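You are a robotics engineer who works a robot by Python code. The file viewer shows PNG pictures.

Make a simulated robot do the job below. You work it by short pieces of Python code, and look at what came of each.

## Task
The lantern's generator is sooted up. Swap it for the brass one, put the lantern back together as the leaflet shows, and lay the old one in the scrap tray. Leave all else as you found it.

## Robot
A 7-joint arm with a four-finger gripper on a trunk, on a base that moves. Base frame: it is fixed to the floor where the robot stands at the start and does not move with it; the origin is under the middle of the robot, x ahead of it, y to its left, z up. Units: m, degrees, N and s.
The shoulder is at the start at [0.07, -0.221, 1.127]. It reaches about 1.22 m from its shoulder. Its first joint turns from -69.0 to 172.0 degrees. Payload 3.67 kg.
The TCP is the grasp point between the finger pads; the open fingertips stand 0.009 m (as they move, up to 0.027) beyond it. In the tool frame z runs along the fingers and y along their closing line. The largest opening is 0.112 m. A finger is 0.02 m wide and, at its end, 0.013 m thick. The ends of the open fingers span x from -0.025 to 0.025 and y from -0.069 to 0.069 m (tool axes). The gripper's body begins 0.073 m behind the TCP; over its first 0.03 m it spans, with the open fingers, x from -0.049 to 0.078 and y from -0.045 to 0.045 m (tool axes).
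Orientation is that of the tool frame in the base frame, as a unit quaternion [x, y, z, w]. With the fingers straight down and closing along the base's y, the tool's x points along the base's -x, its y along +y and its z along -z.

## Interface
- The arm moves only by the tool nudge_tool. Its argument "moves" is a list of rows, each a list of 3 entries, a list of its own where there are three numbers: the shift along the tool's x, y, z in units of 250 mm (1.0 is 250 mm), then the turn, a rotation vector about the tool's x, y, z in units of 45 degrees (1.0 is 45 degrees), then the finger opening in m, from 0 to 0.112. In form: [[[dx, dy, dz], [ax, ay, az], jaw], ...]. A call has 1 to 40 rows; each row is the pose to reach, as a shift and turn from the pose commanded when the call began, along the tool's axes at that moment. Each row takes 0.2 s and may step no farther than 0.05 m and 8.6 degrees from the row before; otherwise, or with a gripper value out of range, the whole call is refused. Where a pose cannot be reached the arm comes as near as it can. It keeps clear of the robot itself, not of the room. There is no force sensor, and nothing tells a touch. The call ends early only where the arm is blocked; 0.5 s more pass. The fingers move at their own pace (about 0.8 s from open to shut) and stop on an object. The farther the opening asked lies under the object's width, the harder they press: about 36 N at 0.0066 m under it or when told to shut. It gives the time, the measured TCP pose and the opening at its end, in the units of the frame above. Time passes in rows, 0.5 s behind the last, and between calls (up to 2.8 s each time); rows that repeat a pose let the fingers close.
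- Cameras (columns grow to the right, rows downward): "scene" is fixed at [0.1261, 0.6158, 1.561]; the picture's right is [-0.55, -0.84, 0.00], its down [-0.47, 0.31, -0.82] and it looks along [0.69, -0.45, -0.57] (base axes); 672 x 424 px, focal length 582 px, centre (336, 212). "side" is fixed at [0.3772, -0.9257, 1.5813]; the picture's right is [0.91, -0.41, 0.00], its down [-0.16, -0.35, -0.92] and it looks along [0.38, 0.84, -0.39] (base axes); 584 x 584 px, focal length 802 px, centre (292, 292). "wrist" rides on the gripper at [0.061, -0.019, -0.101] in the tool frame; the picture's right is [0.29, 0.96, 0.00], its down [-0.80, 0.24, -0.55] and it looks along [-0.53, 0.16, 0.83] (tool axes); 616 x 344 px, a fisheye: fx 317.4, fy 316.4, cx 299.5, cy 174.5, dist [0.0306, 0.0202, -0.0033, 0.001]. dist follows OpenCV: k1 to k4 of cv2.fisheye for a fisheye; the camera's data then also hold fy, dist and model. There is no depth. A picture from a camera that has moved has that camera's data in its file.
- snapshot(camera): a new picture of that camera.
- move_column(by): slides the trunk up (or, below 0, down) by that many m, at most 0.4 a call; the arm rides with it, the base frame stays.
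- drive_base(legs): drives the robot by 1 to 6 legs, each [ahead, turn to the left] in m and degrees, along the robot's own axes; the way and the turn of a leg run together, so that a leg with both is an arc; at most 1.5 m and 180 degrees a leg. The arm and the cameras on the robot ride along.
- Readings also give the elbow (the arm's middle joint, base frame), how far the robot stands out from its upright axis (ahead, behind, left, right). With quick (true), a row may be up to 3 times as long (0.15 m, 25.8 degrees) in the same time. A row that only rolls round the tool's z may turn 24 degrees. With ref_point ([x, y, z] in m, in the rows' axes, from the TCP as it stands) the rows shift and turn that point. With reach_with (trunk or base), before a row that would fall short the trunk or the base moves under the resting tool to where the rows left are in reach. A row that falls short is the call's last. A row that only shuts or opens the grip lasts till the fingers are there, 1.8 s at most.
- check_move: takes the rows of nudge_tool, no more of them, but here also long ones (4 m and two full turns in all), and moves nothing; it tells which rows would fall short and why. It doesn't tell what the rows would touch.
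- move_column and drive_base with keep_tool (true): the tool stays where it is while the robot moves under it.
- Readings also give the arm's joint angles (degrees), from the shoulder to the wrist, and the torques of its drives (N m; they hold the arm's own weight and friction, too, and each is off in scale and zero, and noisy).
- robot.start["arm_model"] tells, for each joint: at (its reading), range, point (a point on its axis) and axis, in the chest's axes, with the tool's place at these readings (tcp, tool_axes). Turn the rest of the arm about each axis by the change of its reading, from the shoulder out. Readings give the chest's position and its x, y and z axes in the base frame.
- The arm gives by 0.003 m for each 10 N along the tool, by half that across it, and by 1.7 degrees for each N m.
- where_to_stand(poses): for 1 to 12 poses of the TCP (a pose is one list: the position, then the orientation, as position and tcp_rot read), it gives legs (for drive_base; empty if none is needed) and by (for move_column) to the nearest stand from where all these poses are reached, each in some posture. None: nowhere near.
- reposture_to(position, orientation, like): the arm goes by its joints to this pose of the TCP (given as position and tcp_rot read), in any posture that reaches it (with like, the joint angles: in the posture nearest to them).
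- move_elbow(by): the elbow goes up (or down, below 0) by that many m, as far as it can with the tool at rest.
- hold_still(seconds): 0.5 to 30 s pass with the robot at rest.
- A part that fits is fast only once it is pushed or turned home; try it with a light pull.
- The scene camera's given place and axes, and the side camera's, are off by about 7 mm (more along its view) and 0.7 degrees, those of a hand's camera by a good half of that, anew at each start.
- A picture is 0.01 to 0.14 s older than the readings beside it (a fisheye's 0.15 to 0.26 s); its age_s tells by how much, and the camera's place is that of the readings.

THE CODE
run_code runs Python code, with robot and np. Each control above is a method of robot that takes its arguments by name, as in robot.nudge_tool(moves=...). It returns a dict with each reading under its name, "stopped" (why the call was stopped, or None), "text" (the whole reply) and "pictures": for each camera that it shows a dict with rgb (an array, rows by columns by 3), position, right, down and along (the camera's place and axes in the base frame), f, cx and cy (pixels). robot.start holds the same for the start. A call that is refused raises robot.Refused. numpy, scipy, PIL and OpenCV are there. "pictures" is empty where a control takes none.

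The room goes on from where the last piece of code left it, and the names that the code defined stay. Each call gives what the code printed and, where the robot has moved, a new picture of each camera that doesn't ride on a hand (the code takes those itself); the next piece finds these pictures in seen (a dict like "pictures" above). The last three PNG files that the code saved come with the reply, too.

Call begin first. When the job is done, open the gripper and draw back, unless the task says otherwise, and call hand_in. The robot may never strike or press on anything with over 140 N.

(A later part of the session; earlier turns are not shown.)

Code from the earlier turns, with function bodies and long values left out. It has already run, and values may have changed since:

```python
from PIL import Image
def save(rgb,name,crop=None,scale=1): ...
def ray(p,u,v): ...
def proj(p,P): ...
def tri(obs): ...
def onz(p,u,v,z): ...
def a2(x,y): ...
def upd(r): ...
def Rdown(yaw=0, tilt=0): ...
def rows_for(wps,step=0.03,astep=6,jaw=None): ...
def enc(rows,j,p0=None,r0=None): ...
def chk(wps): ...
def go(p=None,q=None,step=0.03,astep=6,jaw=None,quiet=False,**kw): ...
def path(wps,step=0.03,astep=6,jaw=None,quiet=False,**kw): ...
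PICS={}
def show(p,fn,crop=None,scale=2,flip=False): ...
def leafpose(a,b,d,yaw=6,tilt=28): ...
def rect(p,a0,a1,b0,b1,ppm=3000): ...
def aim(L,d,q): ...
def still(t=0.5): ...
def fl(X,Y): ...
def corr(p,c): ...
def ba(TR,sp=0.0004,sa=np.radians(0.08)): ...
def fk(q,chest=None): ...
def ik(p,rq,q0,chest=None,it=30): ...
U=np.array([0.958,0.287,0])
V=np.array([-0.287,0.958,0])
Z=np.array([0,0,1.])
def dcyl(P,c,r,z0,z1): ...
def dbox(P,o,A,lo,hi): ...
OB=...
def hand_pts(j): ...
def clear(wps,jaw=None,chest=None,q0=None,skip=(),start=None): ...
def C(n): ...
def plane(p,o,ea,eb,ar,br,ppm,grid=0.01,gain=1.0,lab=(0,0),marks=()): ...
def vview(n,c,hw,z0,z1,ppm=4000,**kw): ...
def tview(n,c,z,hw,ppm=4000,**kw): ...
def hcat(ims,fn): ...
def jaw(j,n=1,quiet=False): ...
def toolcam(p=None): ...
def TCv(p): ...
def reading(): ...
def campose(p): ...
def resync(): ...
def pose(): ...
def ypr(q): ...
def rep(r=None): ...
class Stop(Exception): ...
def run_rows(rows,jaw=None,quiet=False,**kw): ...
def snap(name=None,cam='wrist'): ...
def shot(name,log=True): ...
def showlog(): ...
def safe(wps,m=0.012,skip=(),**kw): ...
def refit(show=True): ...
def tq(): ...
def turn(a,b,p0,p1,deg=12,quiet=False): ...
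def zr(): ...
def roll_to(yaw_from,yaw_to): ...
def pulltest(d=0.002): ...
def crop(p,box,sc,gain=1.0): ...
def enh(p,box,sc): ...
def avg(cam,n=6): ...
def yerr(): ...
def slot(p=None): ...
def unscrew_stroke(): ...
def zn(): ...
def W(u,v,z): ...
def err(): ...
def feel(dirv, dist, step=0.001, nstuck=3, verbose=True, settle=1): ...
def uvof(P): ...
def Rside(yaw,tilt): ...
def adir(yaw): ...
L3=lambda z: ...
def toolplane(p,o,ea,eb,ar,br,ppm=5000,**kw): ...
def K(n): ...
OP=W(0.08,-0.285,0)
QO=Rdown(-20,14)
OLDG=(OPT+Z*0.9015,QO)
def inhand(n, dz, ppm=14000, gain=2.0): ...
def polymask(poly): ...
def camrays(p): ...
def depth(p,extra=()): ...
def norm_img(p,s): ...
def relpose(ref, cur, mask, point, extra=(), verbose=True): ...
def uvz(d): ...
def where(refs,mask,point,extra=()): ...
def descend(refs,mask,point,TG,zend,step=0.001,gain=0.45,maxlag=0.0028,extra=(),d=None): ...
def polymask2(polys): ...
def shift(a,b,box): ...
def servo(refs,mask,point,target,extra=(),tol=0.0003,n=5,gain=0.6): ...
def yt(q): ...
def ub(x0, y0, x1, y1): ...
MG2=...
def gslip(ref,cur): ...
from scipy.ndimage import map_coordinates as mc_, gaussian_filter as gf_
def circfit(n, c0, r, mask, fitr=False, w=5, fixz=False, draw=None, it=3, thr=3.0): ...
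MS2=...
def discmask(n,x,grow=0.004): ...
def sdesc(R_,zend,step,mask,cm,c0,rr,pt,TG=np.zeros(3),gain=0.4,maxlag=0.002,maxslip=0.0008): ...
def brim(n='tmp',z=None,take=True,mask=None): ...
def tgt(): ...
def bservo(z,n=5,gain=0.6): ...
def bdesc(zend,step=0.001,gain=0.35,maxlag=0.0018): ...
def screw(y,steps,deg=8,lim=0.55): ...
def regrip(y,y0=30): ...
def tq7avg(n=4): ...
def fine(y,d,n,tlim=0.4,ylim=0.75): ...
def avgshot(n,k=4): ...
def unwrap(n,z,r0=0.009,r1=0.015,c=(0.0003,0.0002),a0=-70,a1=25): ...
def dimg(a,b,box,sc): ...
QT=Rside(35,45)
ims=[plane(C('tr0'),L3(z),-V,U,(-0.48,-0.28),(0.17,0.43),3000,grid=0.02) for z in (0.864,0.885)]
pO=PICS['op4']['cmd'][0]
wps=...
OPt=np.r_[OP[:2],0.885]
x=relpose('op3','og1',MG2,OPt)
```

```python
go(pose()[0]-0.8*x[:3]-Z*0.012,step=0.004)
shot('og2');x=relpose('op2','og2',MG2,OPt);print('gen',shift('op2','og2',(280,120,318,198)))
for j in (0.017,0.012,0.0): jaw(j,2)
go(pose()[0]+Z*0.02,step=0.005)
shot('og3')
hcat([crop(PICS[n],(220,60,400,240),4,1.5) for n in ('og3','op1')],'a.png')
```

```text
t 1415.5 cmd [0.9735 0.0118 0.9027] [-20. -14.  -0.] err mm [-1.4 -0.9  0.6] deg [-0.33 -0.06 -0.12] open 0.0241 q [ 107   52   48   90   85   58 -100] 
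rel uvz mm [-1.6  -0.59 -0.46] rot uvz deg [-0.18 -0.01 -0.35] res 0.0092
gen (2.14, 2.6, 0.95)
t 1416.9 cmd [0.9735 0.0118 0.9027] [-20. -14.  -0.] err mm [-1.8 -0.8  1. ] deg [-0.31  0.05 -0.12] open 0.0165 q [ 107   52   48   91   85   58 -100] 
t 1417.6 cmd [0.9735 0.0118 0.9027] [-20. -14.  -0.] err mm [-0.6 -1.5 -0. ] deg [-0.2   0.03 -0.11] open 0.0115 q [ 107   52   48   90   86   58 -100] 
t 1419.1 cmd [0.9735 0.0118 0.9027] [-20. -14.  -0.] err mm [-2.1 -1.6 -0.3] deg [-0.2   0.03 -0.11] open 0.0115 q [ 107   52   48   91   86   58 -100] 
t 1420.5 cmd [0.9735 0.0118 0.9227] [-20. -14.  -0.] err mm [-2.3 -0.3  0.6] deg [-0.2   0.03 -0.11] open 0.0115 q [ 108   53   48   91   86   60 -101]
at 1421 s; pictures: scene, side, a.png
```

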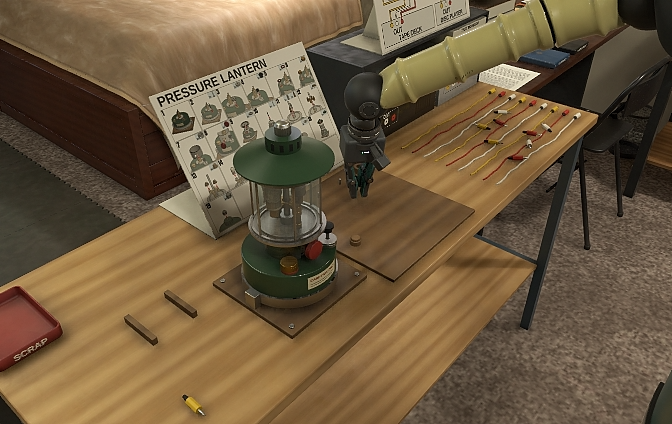

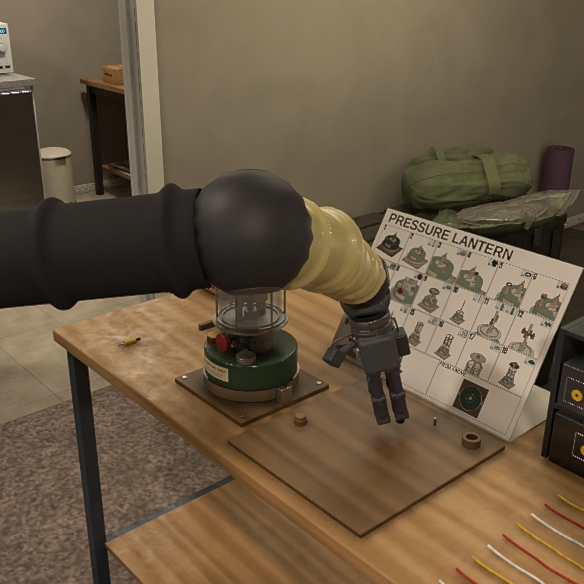

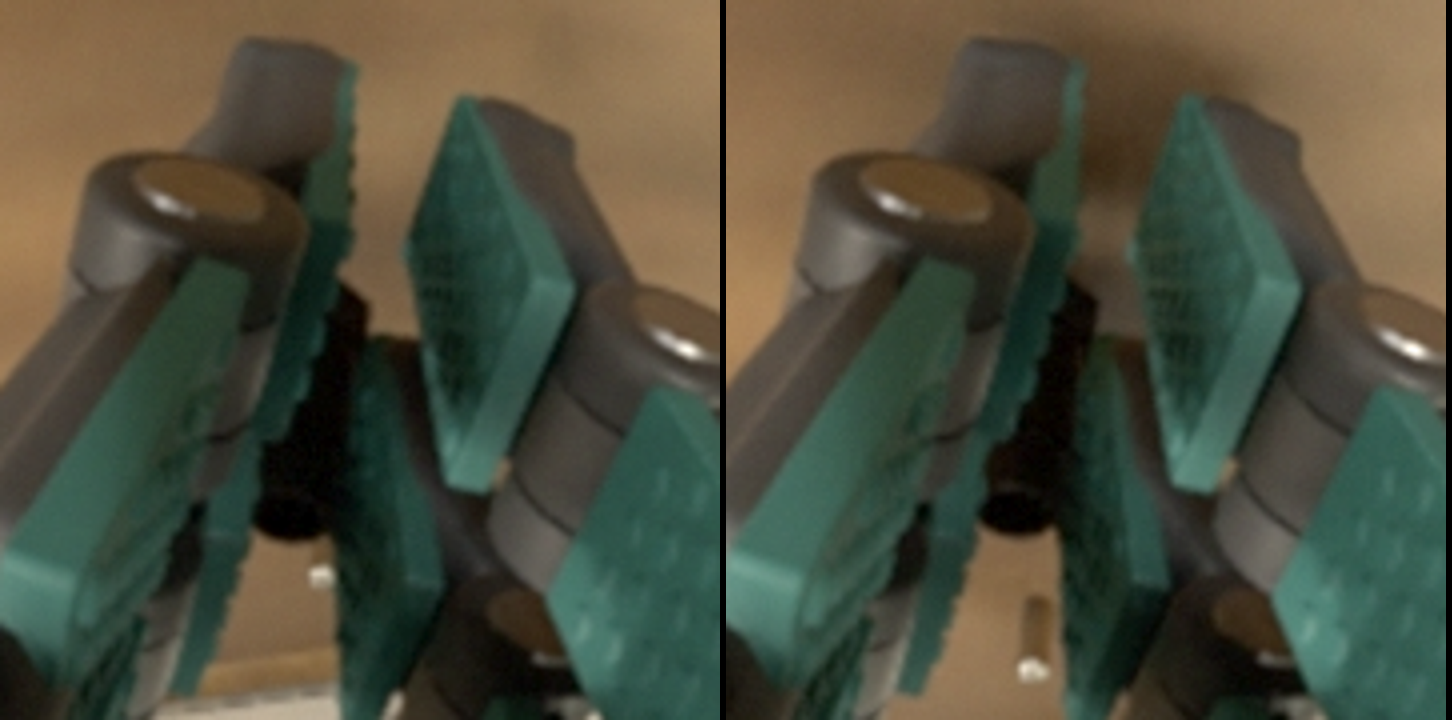

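```python
OB.pop('oldT',None)
QT2=Rside(26,48);TP=W(0.256,0.388,0.904)
wps=[(np.r_[pO[:2]-0.02*U[:2],1.02],QO),(W(0.0,-0.25,1.17),Rdown(-30,10)),(W(-0.03,-0.08,1.28),Rdown(-80)),(W(-0.03,0.12,1.28),Rside(50,15)),(W(0.10,0.28,1.17),Rside(35,45)),(W(0.23,0.38,1.02),QT2),(TP+Z*0.04,QT2)]
clear(wps+[(TP,QT2)],skip=('tray','table'));chk(wps+[(TP,QT2)])
safe(wps,m=0.015)
shot('tr1')
show(PICS['tr1'],'a.png')
ims=[plane(C('tr1'),L3(z),-V,U,(-0.48,-0.28),(0.17,0.43),3000,grid=0.02) for z in (0.864,0.885)]
hcat(ims,'b.png')
clear([(TP,QT2)],skip=('tray',))
```

```text
clear {} ikerr 0.0 q [ 97. -11.  37.  51.  73.  31.  87.] elbow [0.62 0.26 1.29]
every row is in reach
clear {'hand:table': 0.044, 'hand:tray': 0.023} ikerr 0.0 q [100. -10.  39.  53.  75.  32.  85.] elbow [0.62 0.26 1.32]
t 1432.1 cmd [0.966  0.6996 0.944 ] [-154.   48.    0.] err mm [-2.7 -2.2 -1.2] deg [-0.07 -0.1  -0.23] open 0.0115 q [99 -9 41 54 73 34 85] 
clear {'hand:table': 0.004} ikerr 0.0 q [ 96. -10.  40.  51.  71.  32.  86.] elbow [0.62 0.26 1.29]
at 1433 s; pictures: scene, side, a.png, b.png
```

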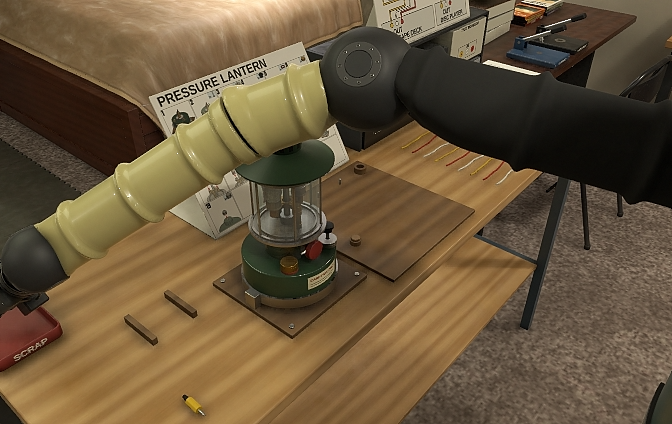

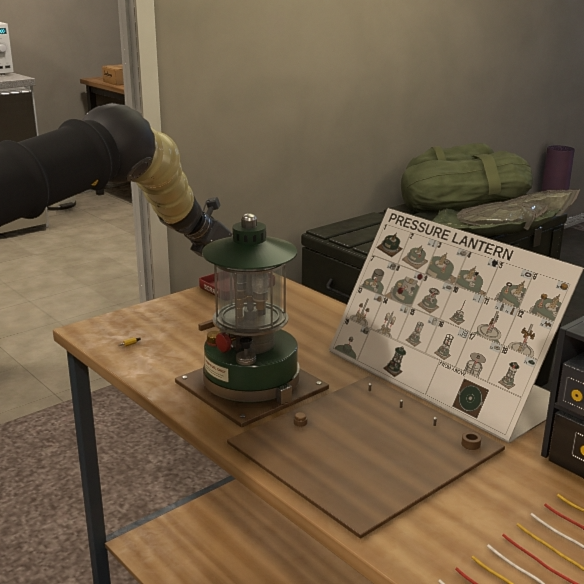

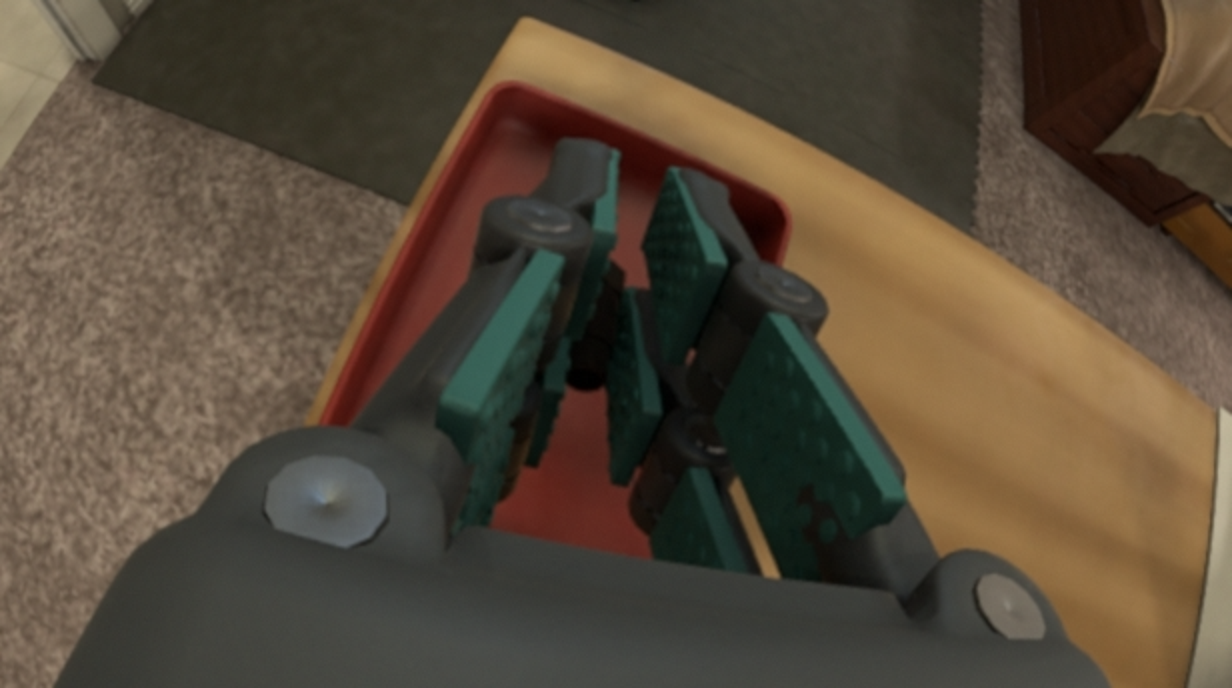

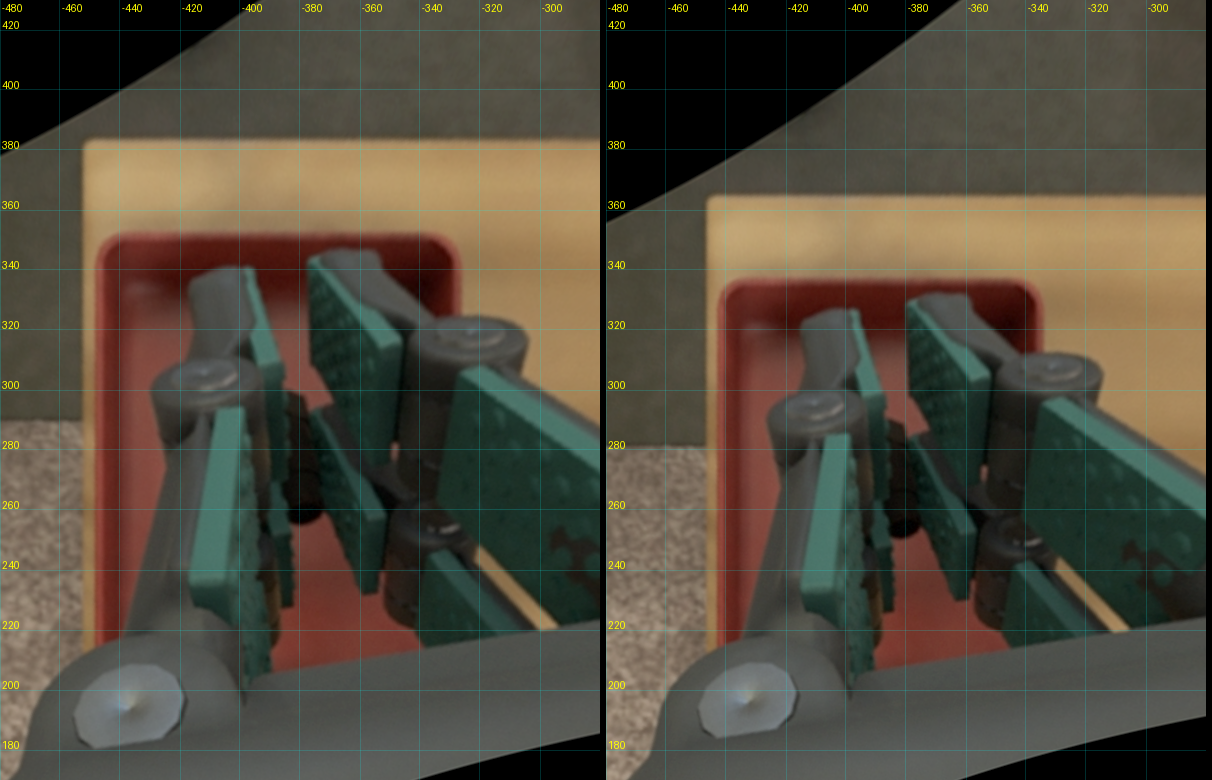

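```python
go(TP+Z*0.008,step=0.005)
shot('tr2')
MT=MS2&MG2
TPt=W(0.27,0.388,0.865)
z0=pose()[0][2]
for k in range(12):
    go(pose()[0]-Z*0.001,quiet=True);shot('tmp',False)
    x=relpose('tr2','tmp',MT,TPt,verbose=False);lag=x[2]-(pose()[0][2]-z0)
    s=shift('tr2','tmp',(284,176,304,198))
    print(round(pose()[0][2],4),'true dz',round(x[2]*1e3,2),'lag',round(lag*1e3,2),'gen',s)
    if lag>0.0012 or s is None or abs(s[1])>1.0: break
rep()
```

```text
t 1435.0 cmd [0.966  0.6996 0.912 ] [-154.   48.    0.] err mm [-1.1 -1.6  0.6] deg [-0.1   0.05 -0.24] open 0.0115 q [ 97 -10  40  52  71  33  86] 
0.911 true dz -1.28 lag -0.28 gen (-0.02, -0.14, 0.96)
0.91 true dz -1.83 lag 0.17 gen (-0.07, -0.02, 0.98)
0.909 true dz -3.84 lag -0.84 gen (-0.04, -0.06, 0.97)
0.908 true dz -5.1 lag -1.1 gen (-0.02, -0.0, 0.97)
0.907 true dz -5.53 lag -0.53 gen (0.03, -0.11, 0.93)
0.906 true dz -6.84 lag -0.84 gen (-0.02, -0.14, 0.95)
0.905 true dz -7.12 lag -0.12 gen (-0.02, -0.19, 0.96)
0.904 true dz -8.39 lag -0.39 gen (-0.04, -0.2, 0.93)
0.903 true dz -7.96 lag 1.04 gen (-0.02, -0.19, 0.89)
0.902 true dz -8.0 lag 2.0 gen (-0.05, -0.39, 0.92)
t 1445.2 cmd [0.966  0.6996 0.902 ] [-154.   48.    0.] err mm [ 0.9 -1.3  0.7] deg [ 0.01 -0.18 -0.09] open 0.0115 q [ 96 -10  40  51  71  33  86]
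at 1445 s; pictures: scene, side
```

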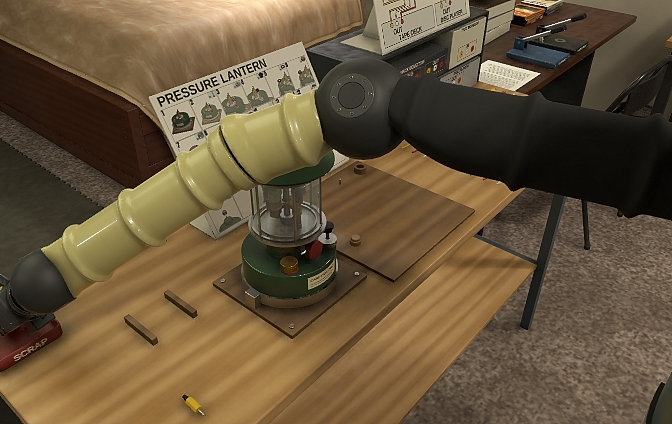

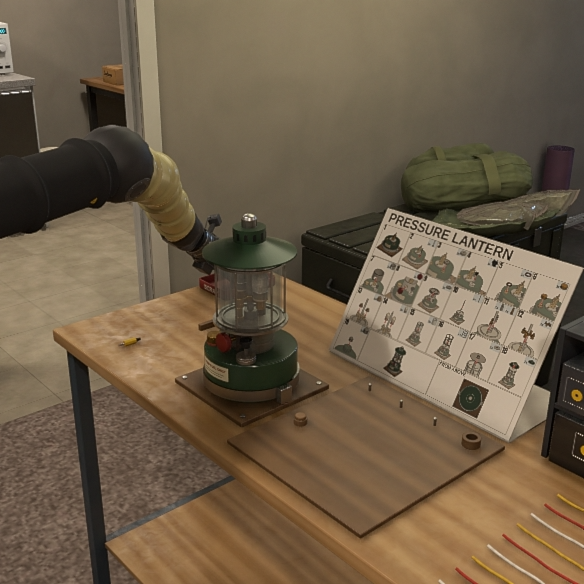

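```python
go(pose()[0]+Z*0.002,quiet=True)
jaw(0.015,2);jaw(0.026,3)
shot('tr3')
go(pose()[0]+Z*0.05,step=0.008)
jaw(0.08,1)
safe([(PICS['tr0']['cmd'][0],QT)],m=0.015)
shot('tr4')
hcat([crop(PICS['tr3'],(200,40,420,260),3.1,1.4),crop(PICS['tr4'],(170,10,390,230),3.1,1.2)],'a.png')
hcat([plane(C(n),L3(0.885),-V,U,(-0.48,-0.28),(0.17,0.43),3000,grid=0.02) for n in ('tr4','tr0')],'b.png')
```

```text
t 1446.6 cmd [0.966  0.6996 0.904 ] [-154.   48.    0.] err mm [ 1.5 -0.5 -1.4] deg [-0.06 -0.09  0.02] open 0.0145 q [ 96 -10  40  51  70  32  86] 
t 1447.6 cmd [0.966  0.6996 0.904 ] [-154.   48.    0.] err mm [ 1.7 -0.6 -1.6] deg [-0.06 -0.09  0.02] open 0.0258 q [ 96 -10  40  51  70  32  86] 
t 1450.0 cmd [0.966  0.6996 0.954 ] [-154.   48.    0.] err mm [ 0.1 -1.  -0.6] deg [-0.06 -0.09  0.02] open 0.0258 q [100 -10  40  54  74  34  84] 
t 1450.7 cmd [0.966  0.6996 0.954 ] [-154.   48.    0.] err mm [ 0.5 -1.  -0.4] deg [-0.06 -0.09  0.02] open 0.0793 q [100 -10  41  54  74  34  84] 
clear {} ikerr 0.0 q [112.  -0.  42.  74.  75.  29.  80.] elbow [0.64 0.17 1.43]
t 1452.0 cmd [0.9261 0.6375 1.03  ] [-145.   45.    0.] err mm [-1.1  0.4 -3.5] deg [-0.07 -0.25 -0.29] open 0.0794 q [112   0  42  74  74  30  81]
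at 1452 s; pictures: scene, side, a.png, b.png
```

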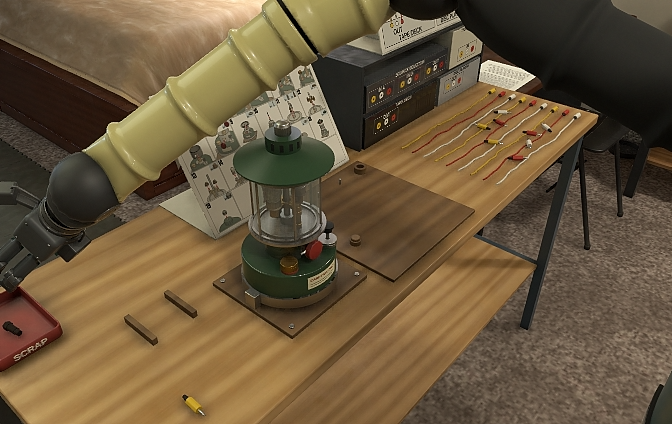

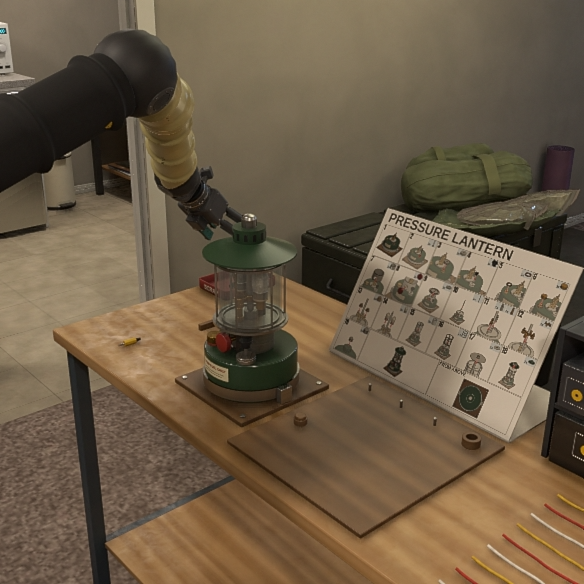

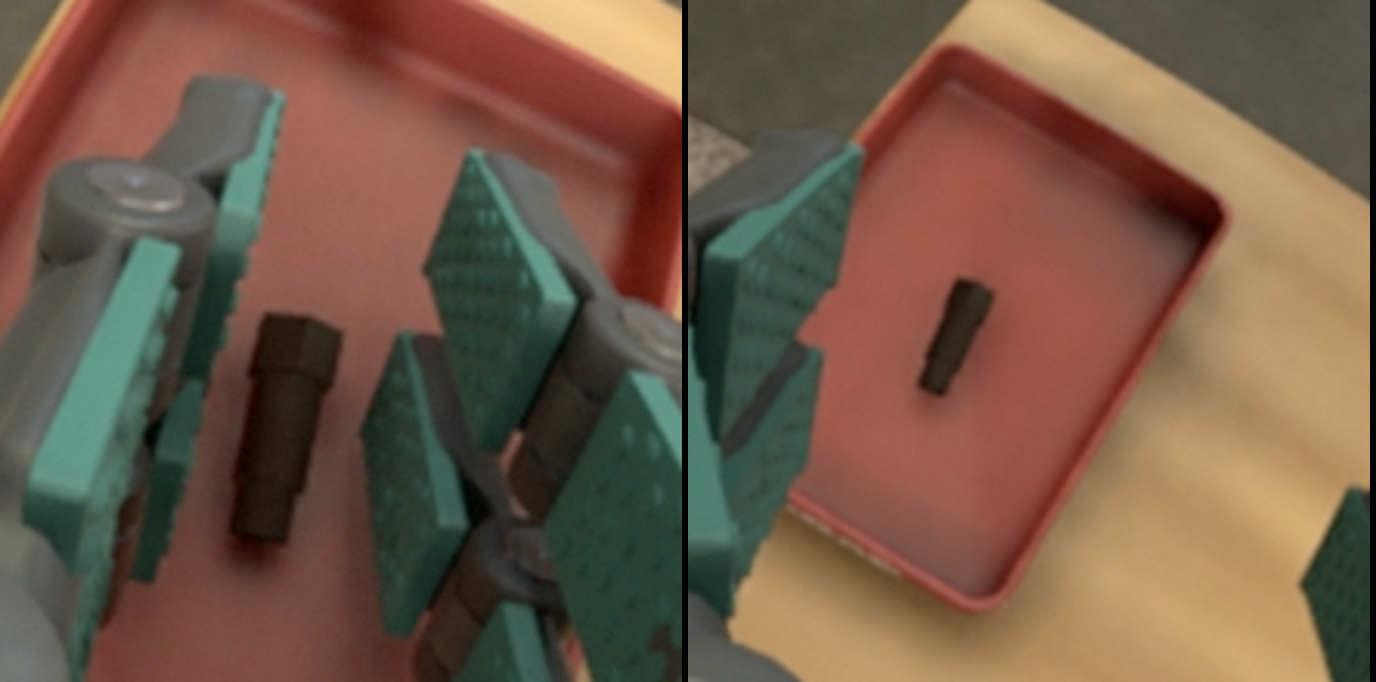

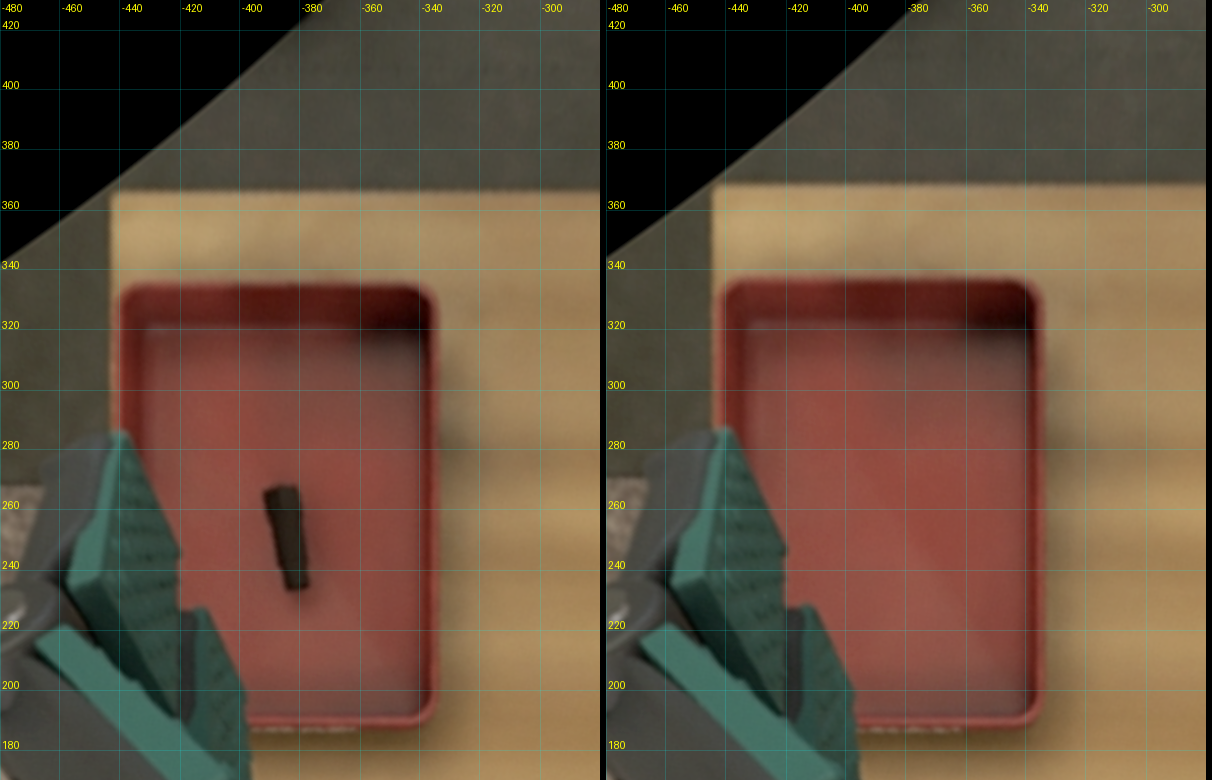

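```python
jaw(0.112,1)
safe([(W(0.05,0.28,1.17),QT),(W(-0.16,0.12,1.22),Rside(35,55))],m=0.02)
for n in ['l0','l1','l2','l3','c0','c1','c2','b0','b1','b2']:
    p=PICS[n]
    print(n,uvz(p['cmd'][0]-L3(0)) if 'cmd' in p else None,yt(p['cmd'][1]) if 'cmd' in p else None)
hcat([crop(PICS[n],(0,0,616,344),0.75) for n in ('l0','l1','l2','l3')],'a.png')
```

```text
t 1453.0 cmd [0.9261 0.6375 1.03  ] [-145.   45.    0.] err mm [-1.7  0.7 -2.3] deg [-0.11 -0.11 -0.31] open 0.1115 q [112   0  42  74  74  30  80] 
clear {} ikerr 0.0 q [146.  33.  44. 141.  46.  51. 112.] elbow [ 0.53 -0.18  1.62]
t 1457.4 cmd [0.6444 0.3234 1.22  ] [-145.   55.    0.] err mm [ 0.   0.4 -2.5] deg [-0.21 -0.02  0.18] open 0.1115 q [145  33  44 141  45  52 112] 
l0 None None
l1 None None
l2 None None
l3 None None
c0 None None
c1 None None
c2 None None
b0 None None
b1 None None
b2 None None
at 1457 s; pictures: scene, side, a.png
```

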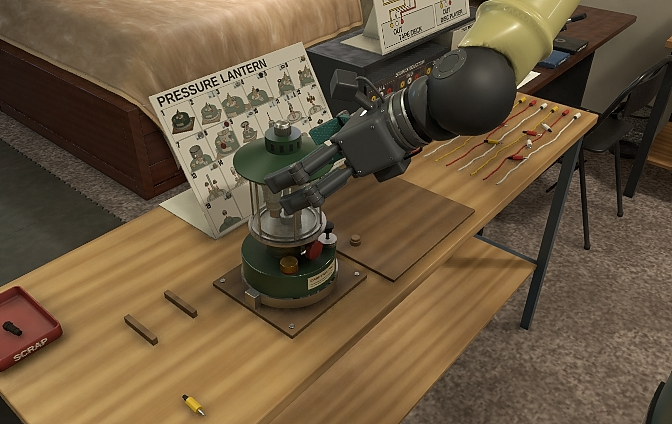

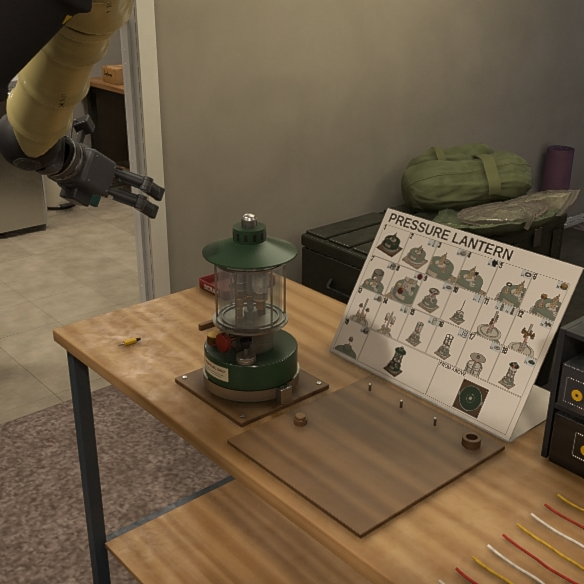

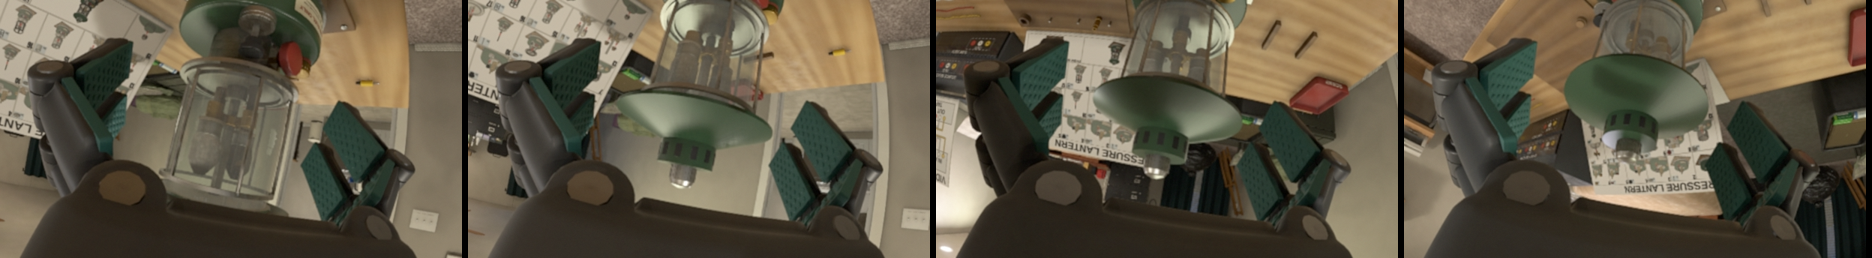

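```python
t2,q2=PICS['l2']['tcp'] if 'tcp' in PICS['l2'] else campose(PICS['l2'])
print(uvz(t2-L3(0)),yt(q2))
z2=q2.apply([0,0,1])
wps=[(W(-0.17,0.06,1.27),Rside(70,25)),(W(-0.17,0.04,1.27),Rdown(-80)),(W(-0.17,0.03,1.25),Rdown(-30,20)),(t2-z2*0.04,q2),(t2,q2)]
c,_=clear(wps);chk(wps)
```

```text
[-124.65    3.83 1167.  ] (array([ 0.636,  0.055, -0.77 ]), array([-0.767, -0.069, -0.638]))
clear {} ikerr 0.0001 q [142.  37.  41. 134.  69.  63. -70.] elbow [ 0.55 -0.2   1.59]
every row is in reach
at 1457 s; pictures: scene, side
```

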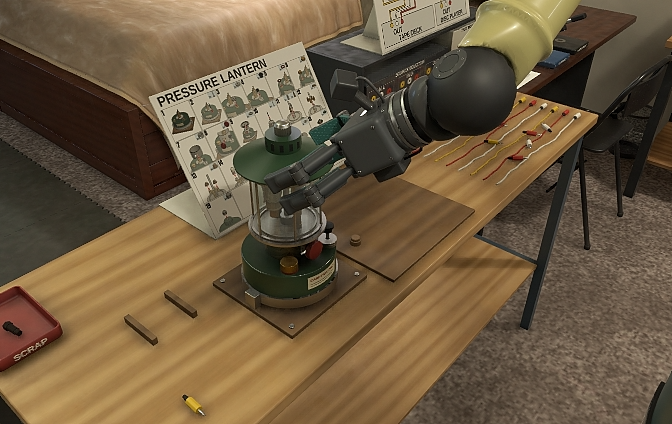

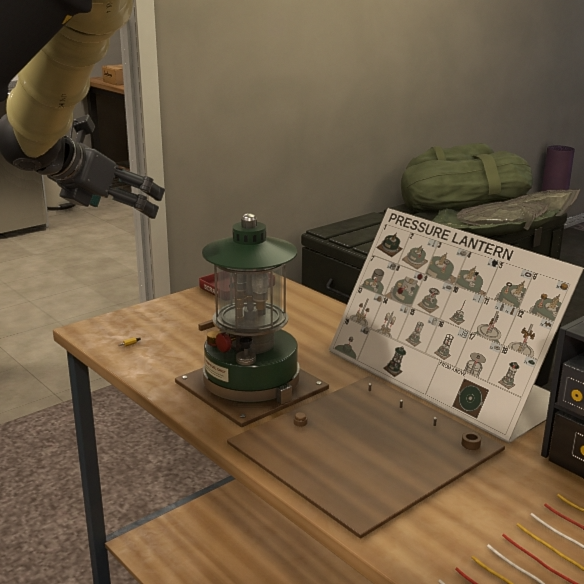

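```python
safe(wps,m=0.03)
avgshot('fin0')
hcat([crop(PICS[n],(195,0,425,260),3.8,1.3).rotate(180) for n in ('fin0','l2')],'a.png')
w2=[(t2-z2*0.02,q2),(W(-0.135,0.004,1.075),q2)]
safe(w2,m=0.025,step=0.02)
avgshot('fin1')
hcat([crop(PICS['fin1'],(140,0,480,300),3,1.4).rotate(180)],'b.png')
```

```text
clear {} ikerr 0.0001 q [142.  37.  41. 134.  69.  63. -70.] elbow [ 0.55 -0.2   1.59]
t 1465.0 cmd [0.7116 0.2223 1.167 ] [  5.17 -39.66  -0.16] err mm [-0.2  0.6  0.2] deg [-0.29  0.09 -0.22] open 0.1115 q [141  38  43 134  69  65 -70] 
clear {'hand:top': 0.037} ikerr 0.0 q [132.  36.  40. 136.  56.  65. -60.] elbow [ 0.6  -0.18  1.53]
t 1467.7 cmd [0.7016 0.2195 1.075 ] [  5.17 -39.66  -0.16] err mm [-0.1 -0.5 -0.5] deg [-0.28 -0.16 -0.22] open 0.1115 q [132  35  39 136  57  65 -60]
at 1468 s; pictures: scene, side, a.png, b.png
```

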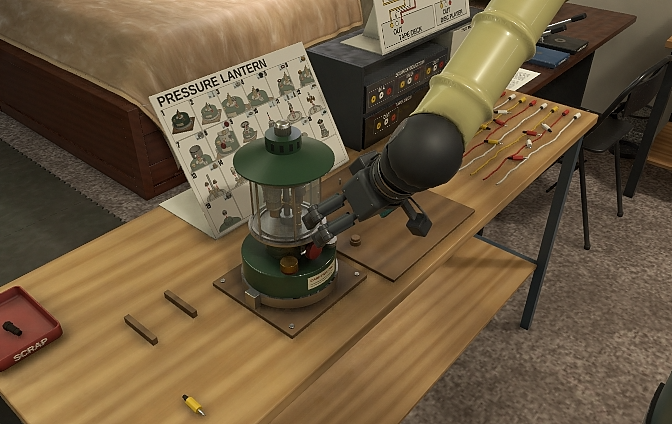

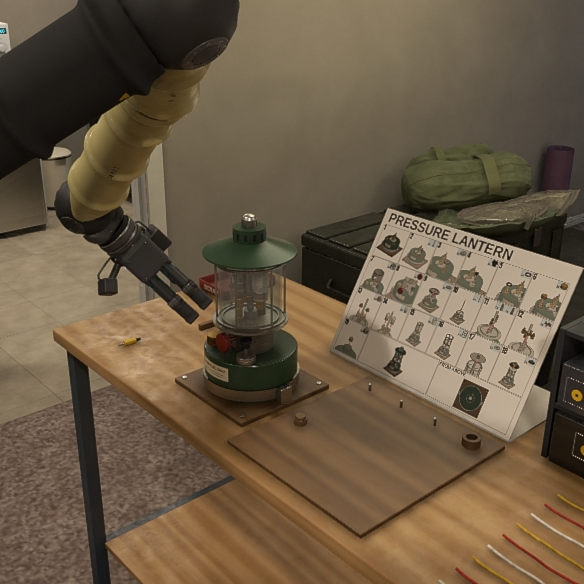

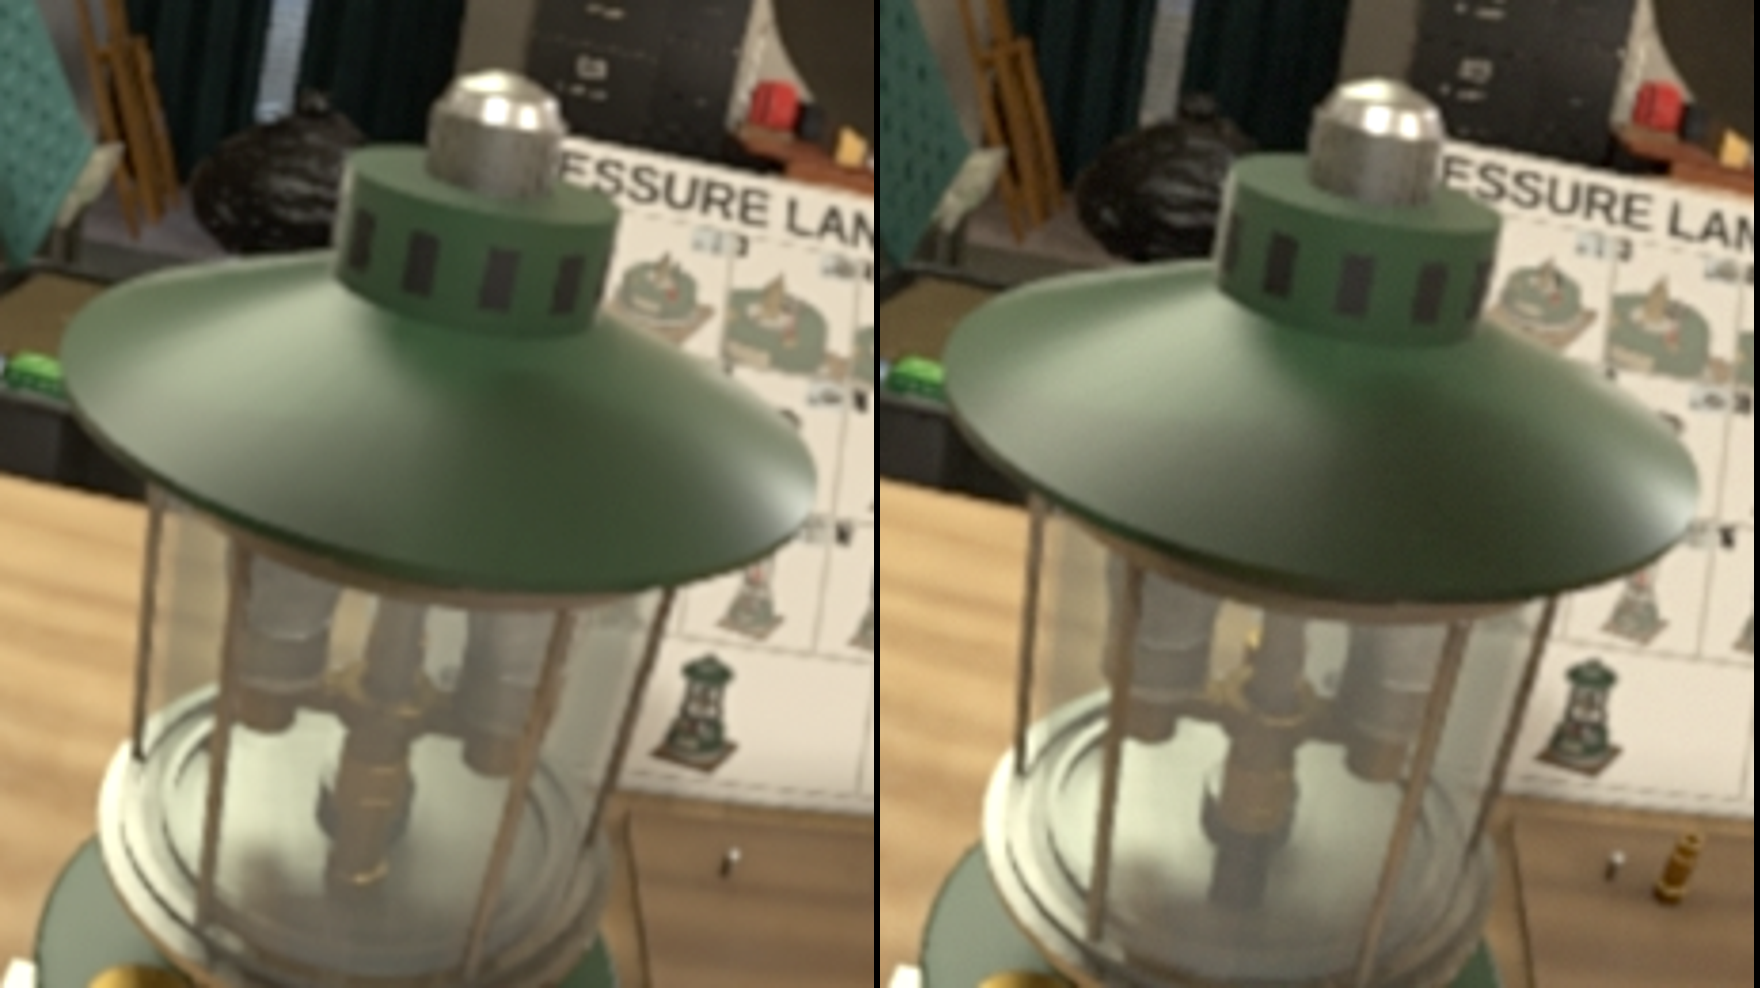

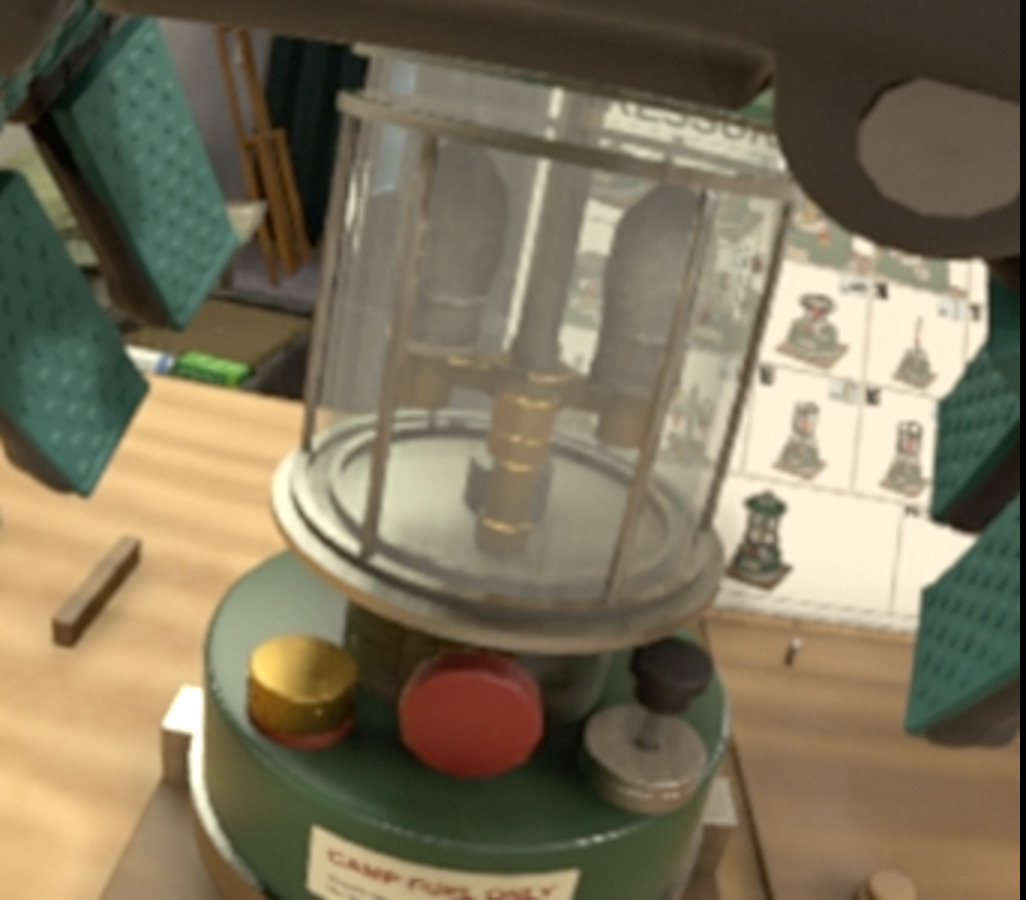

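```python
safe([(W(-0.19,0.0,1.15),q2),(W(-0.26,-0.12,1.27),Rdown(-20,15))],m=0.03)
upd(robot.hold_still(seconds=3))
S9=avg('scene');D9=avg('side')
S0=robot.start['pictures']['scene'];D0=robot.start['pictures']['side']
hcat([crop(S0,(0,0,672,424),1.35),crop(S9,(0,0,672,424),1.35)],'a.png')
hcat([crop(D0,(0,150,584,584),1.5),crop(D9,(0,150,584,584),1.5)],'b.png')
def dimg2(a,b):
    d=np.abs(gf_(a['rgb'].astype(float),(1,1,0))-gf_(b['rgb'].astype(float),(1,1,0)));return Image.fromarray(np.clip(d*5,0,255).astype(np.uint8))
hcat([dimg2(S0,S9),dimg2(D0,D9)],'c.png')
```

```text
clear {'hand:top': 0.049} ikerr 0.0 q [162.  56.  40. 135. 110.  82. -79.] elbow [ 0.44 -0.38  1.55]
t 1471.5 cmd [0.6175 0.0648 1.27  ] [-20. -15.   0.] err mm [ 0.1  1.  -0.4] deg [-0.31 -0.23 -0.02] open 0.1115 q [154  60  49 135 108  88 -77]
at 1474 s; pictures: scene, side, a.png, b.png, c.png
```

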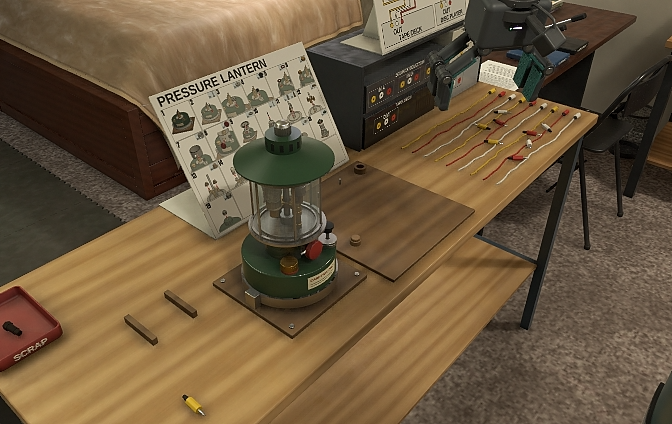

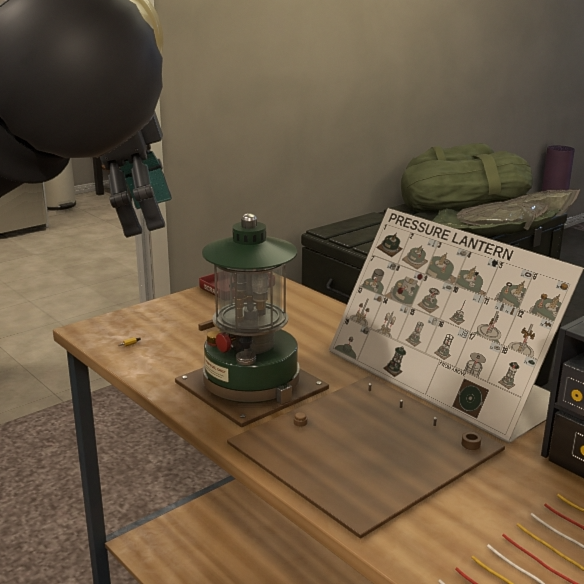

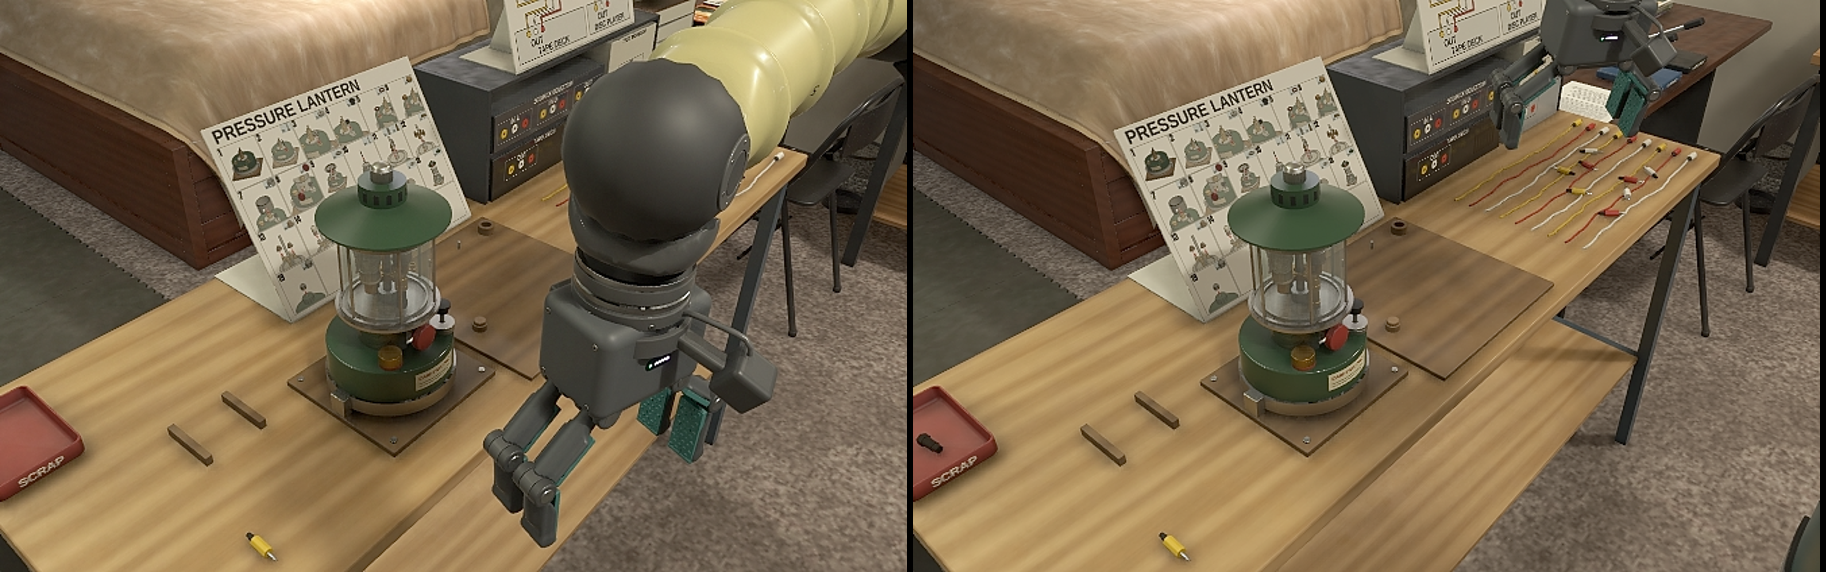

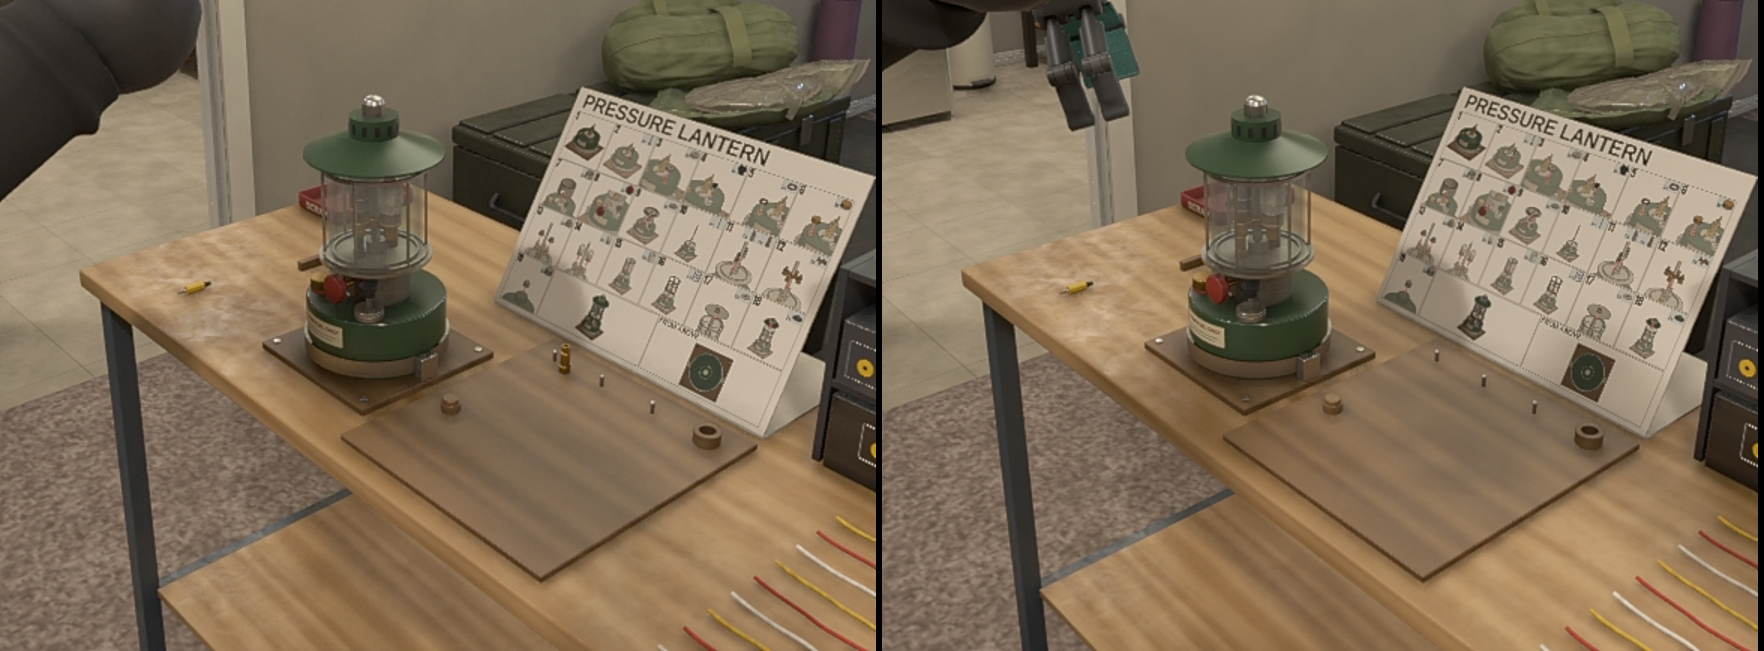

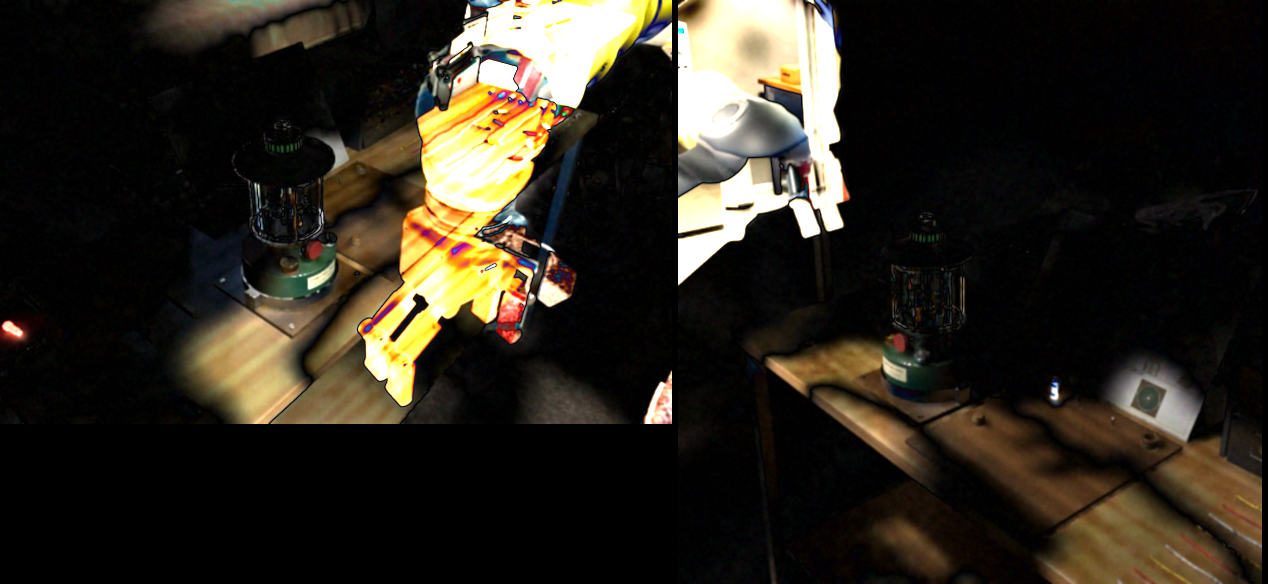

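Request:
hand_in()

```text
Handed in.
```

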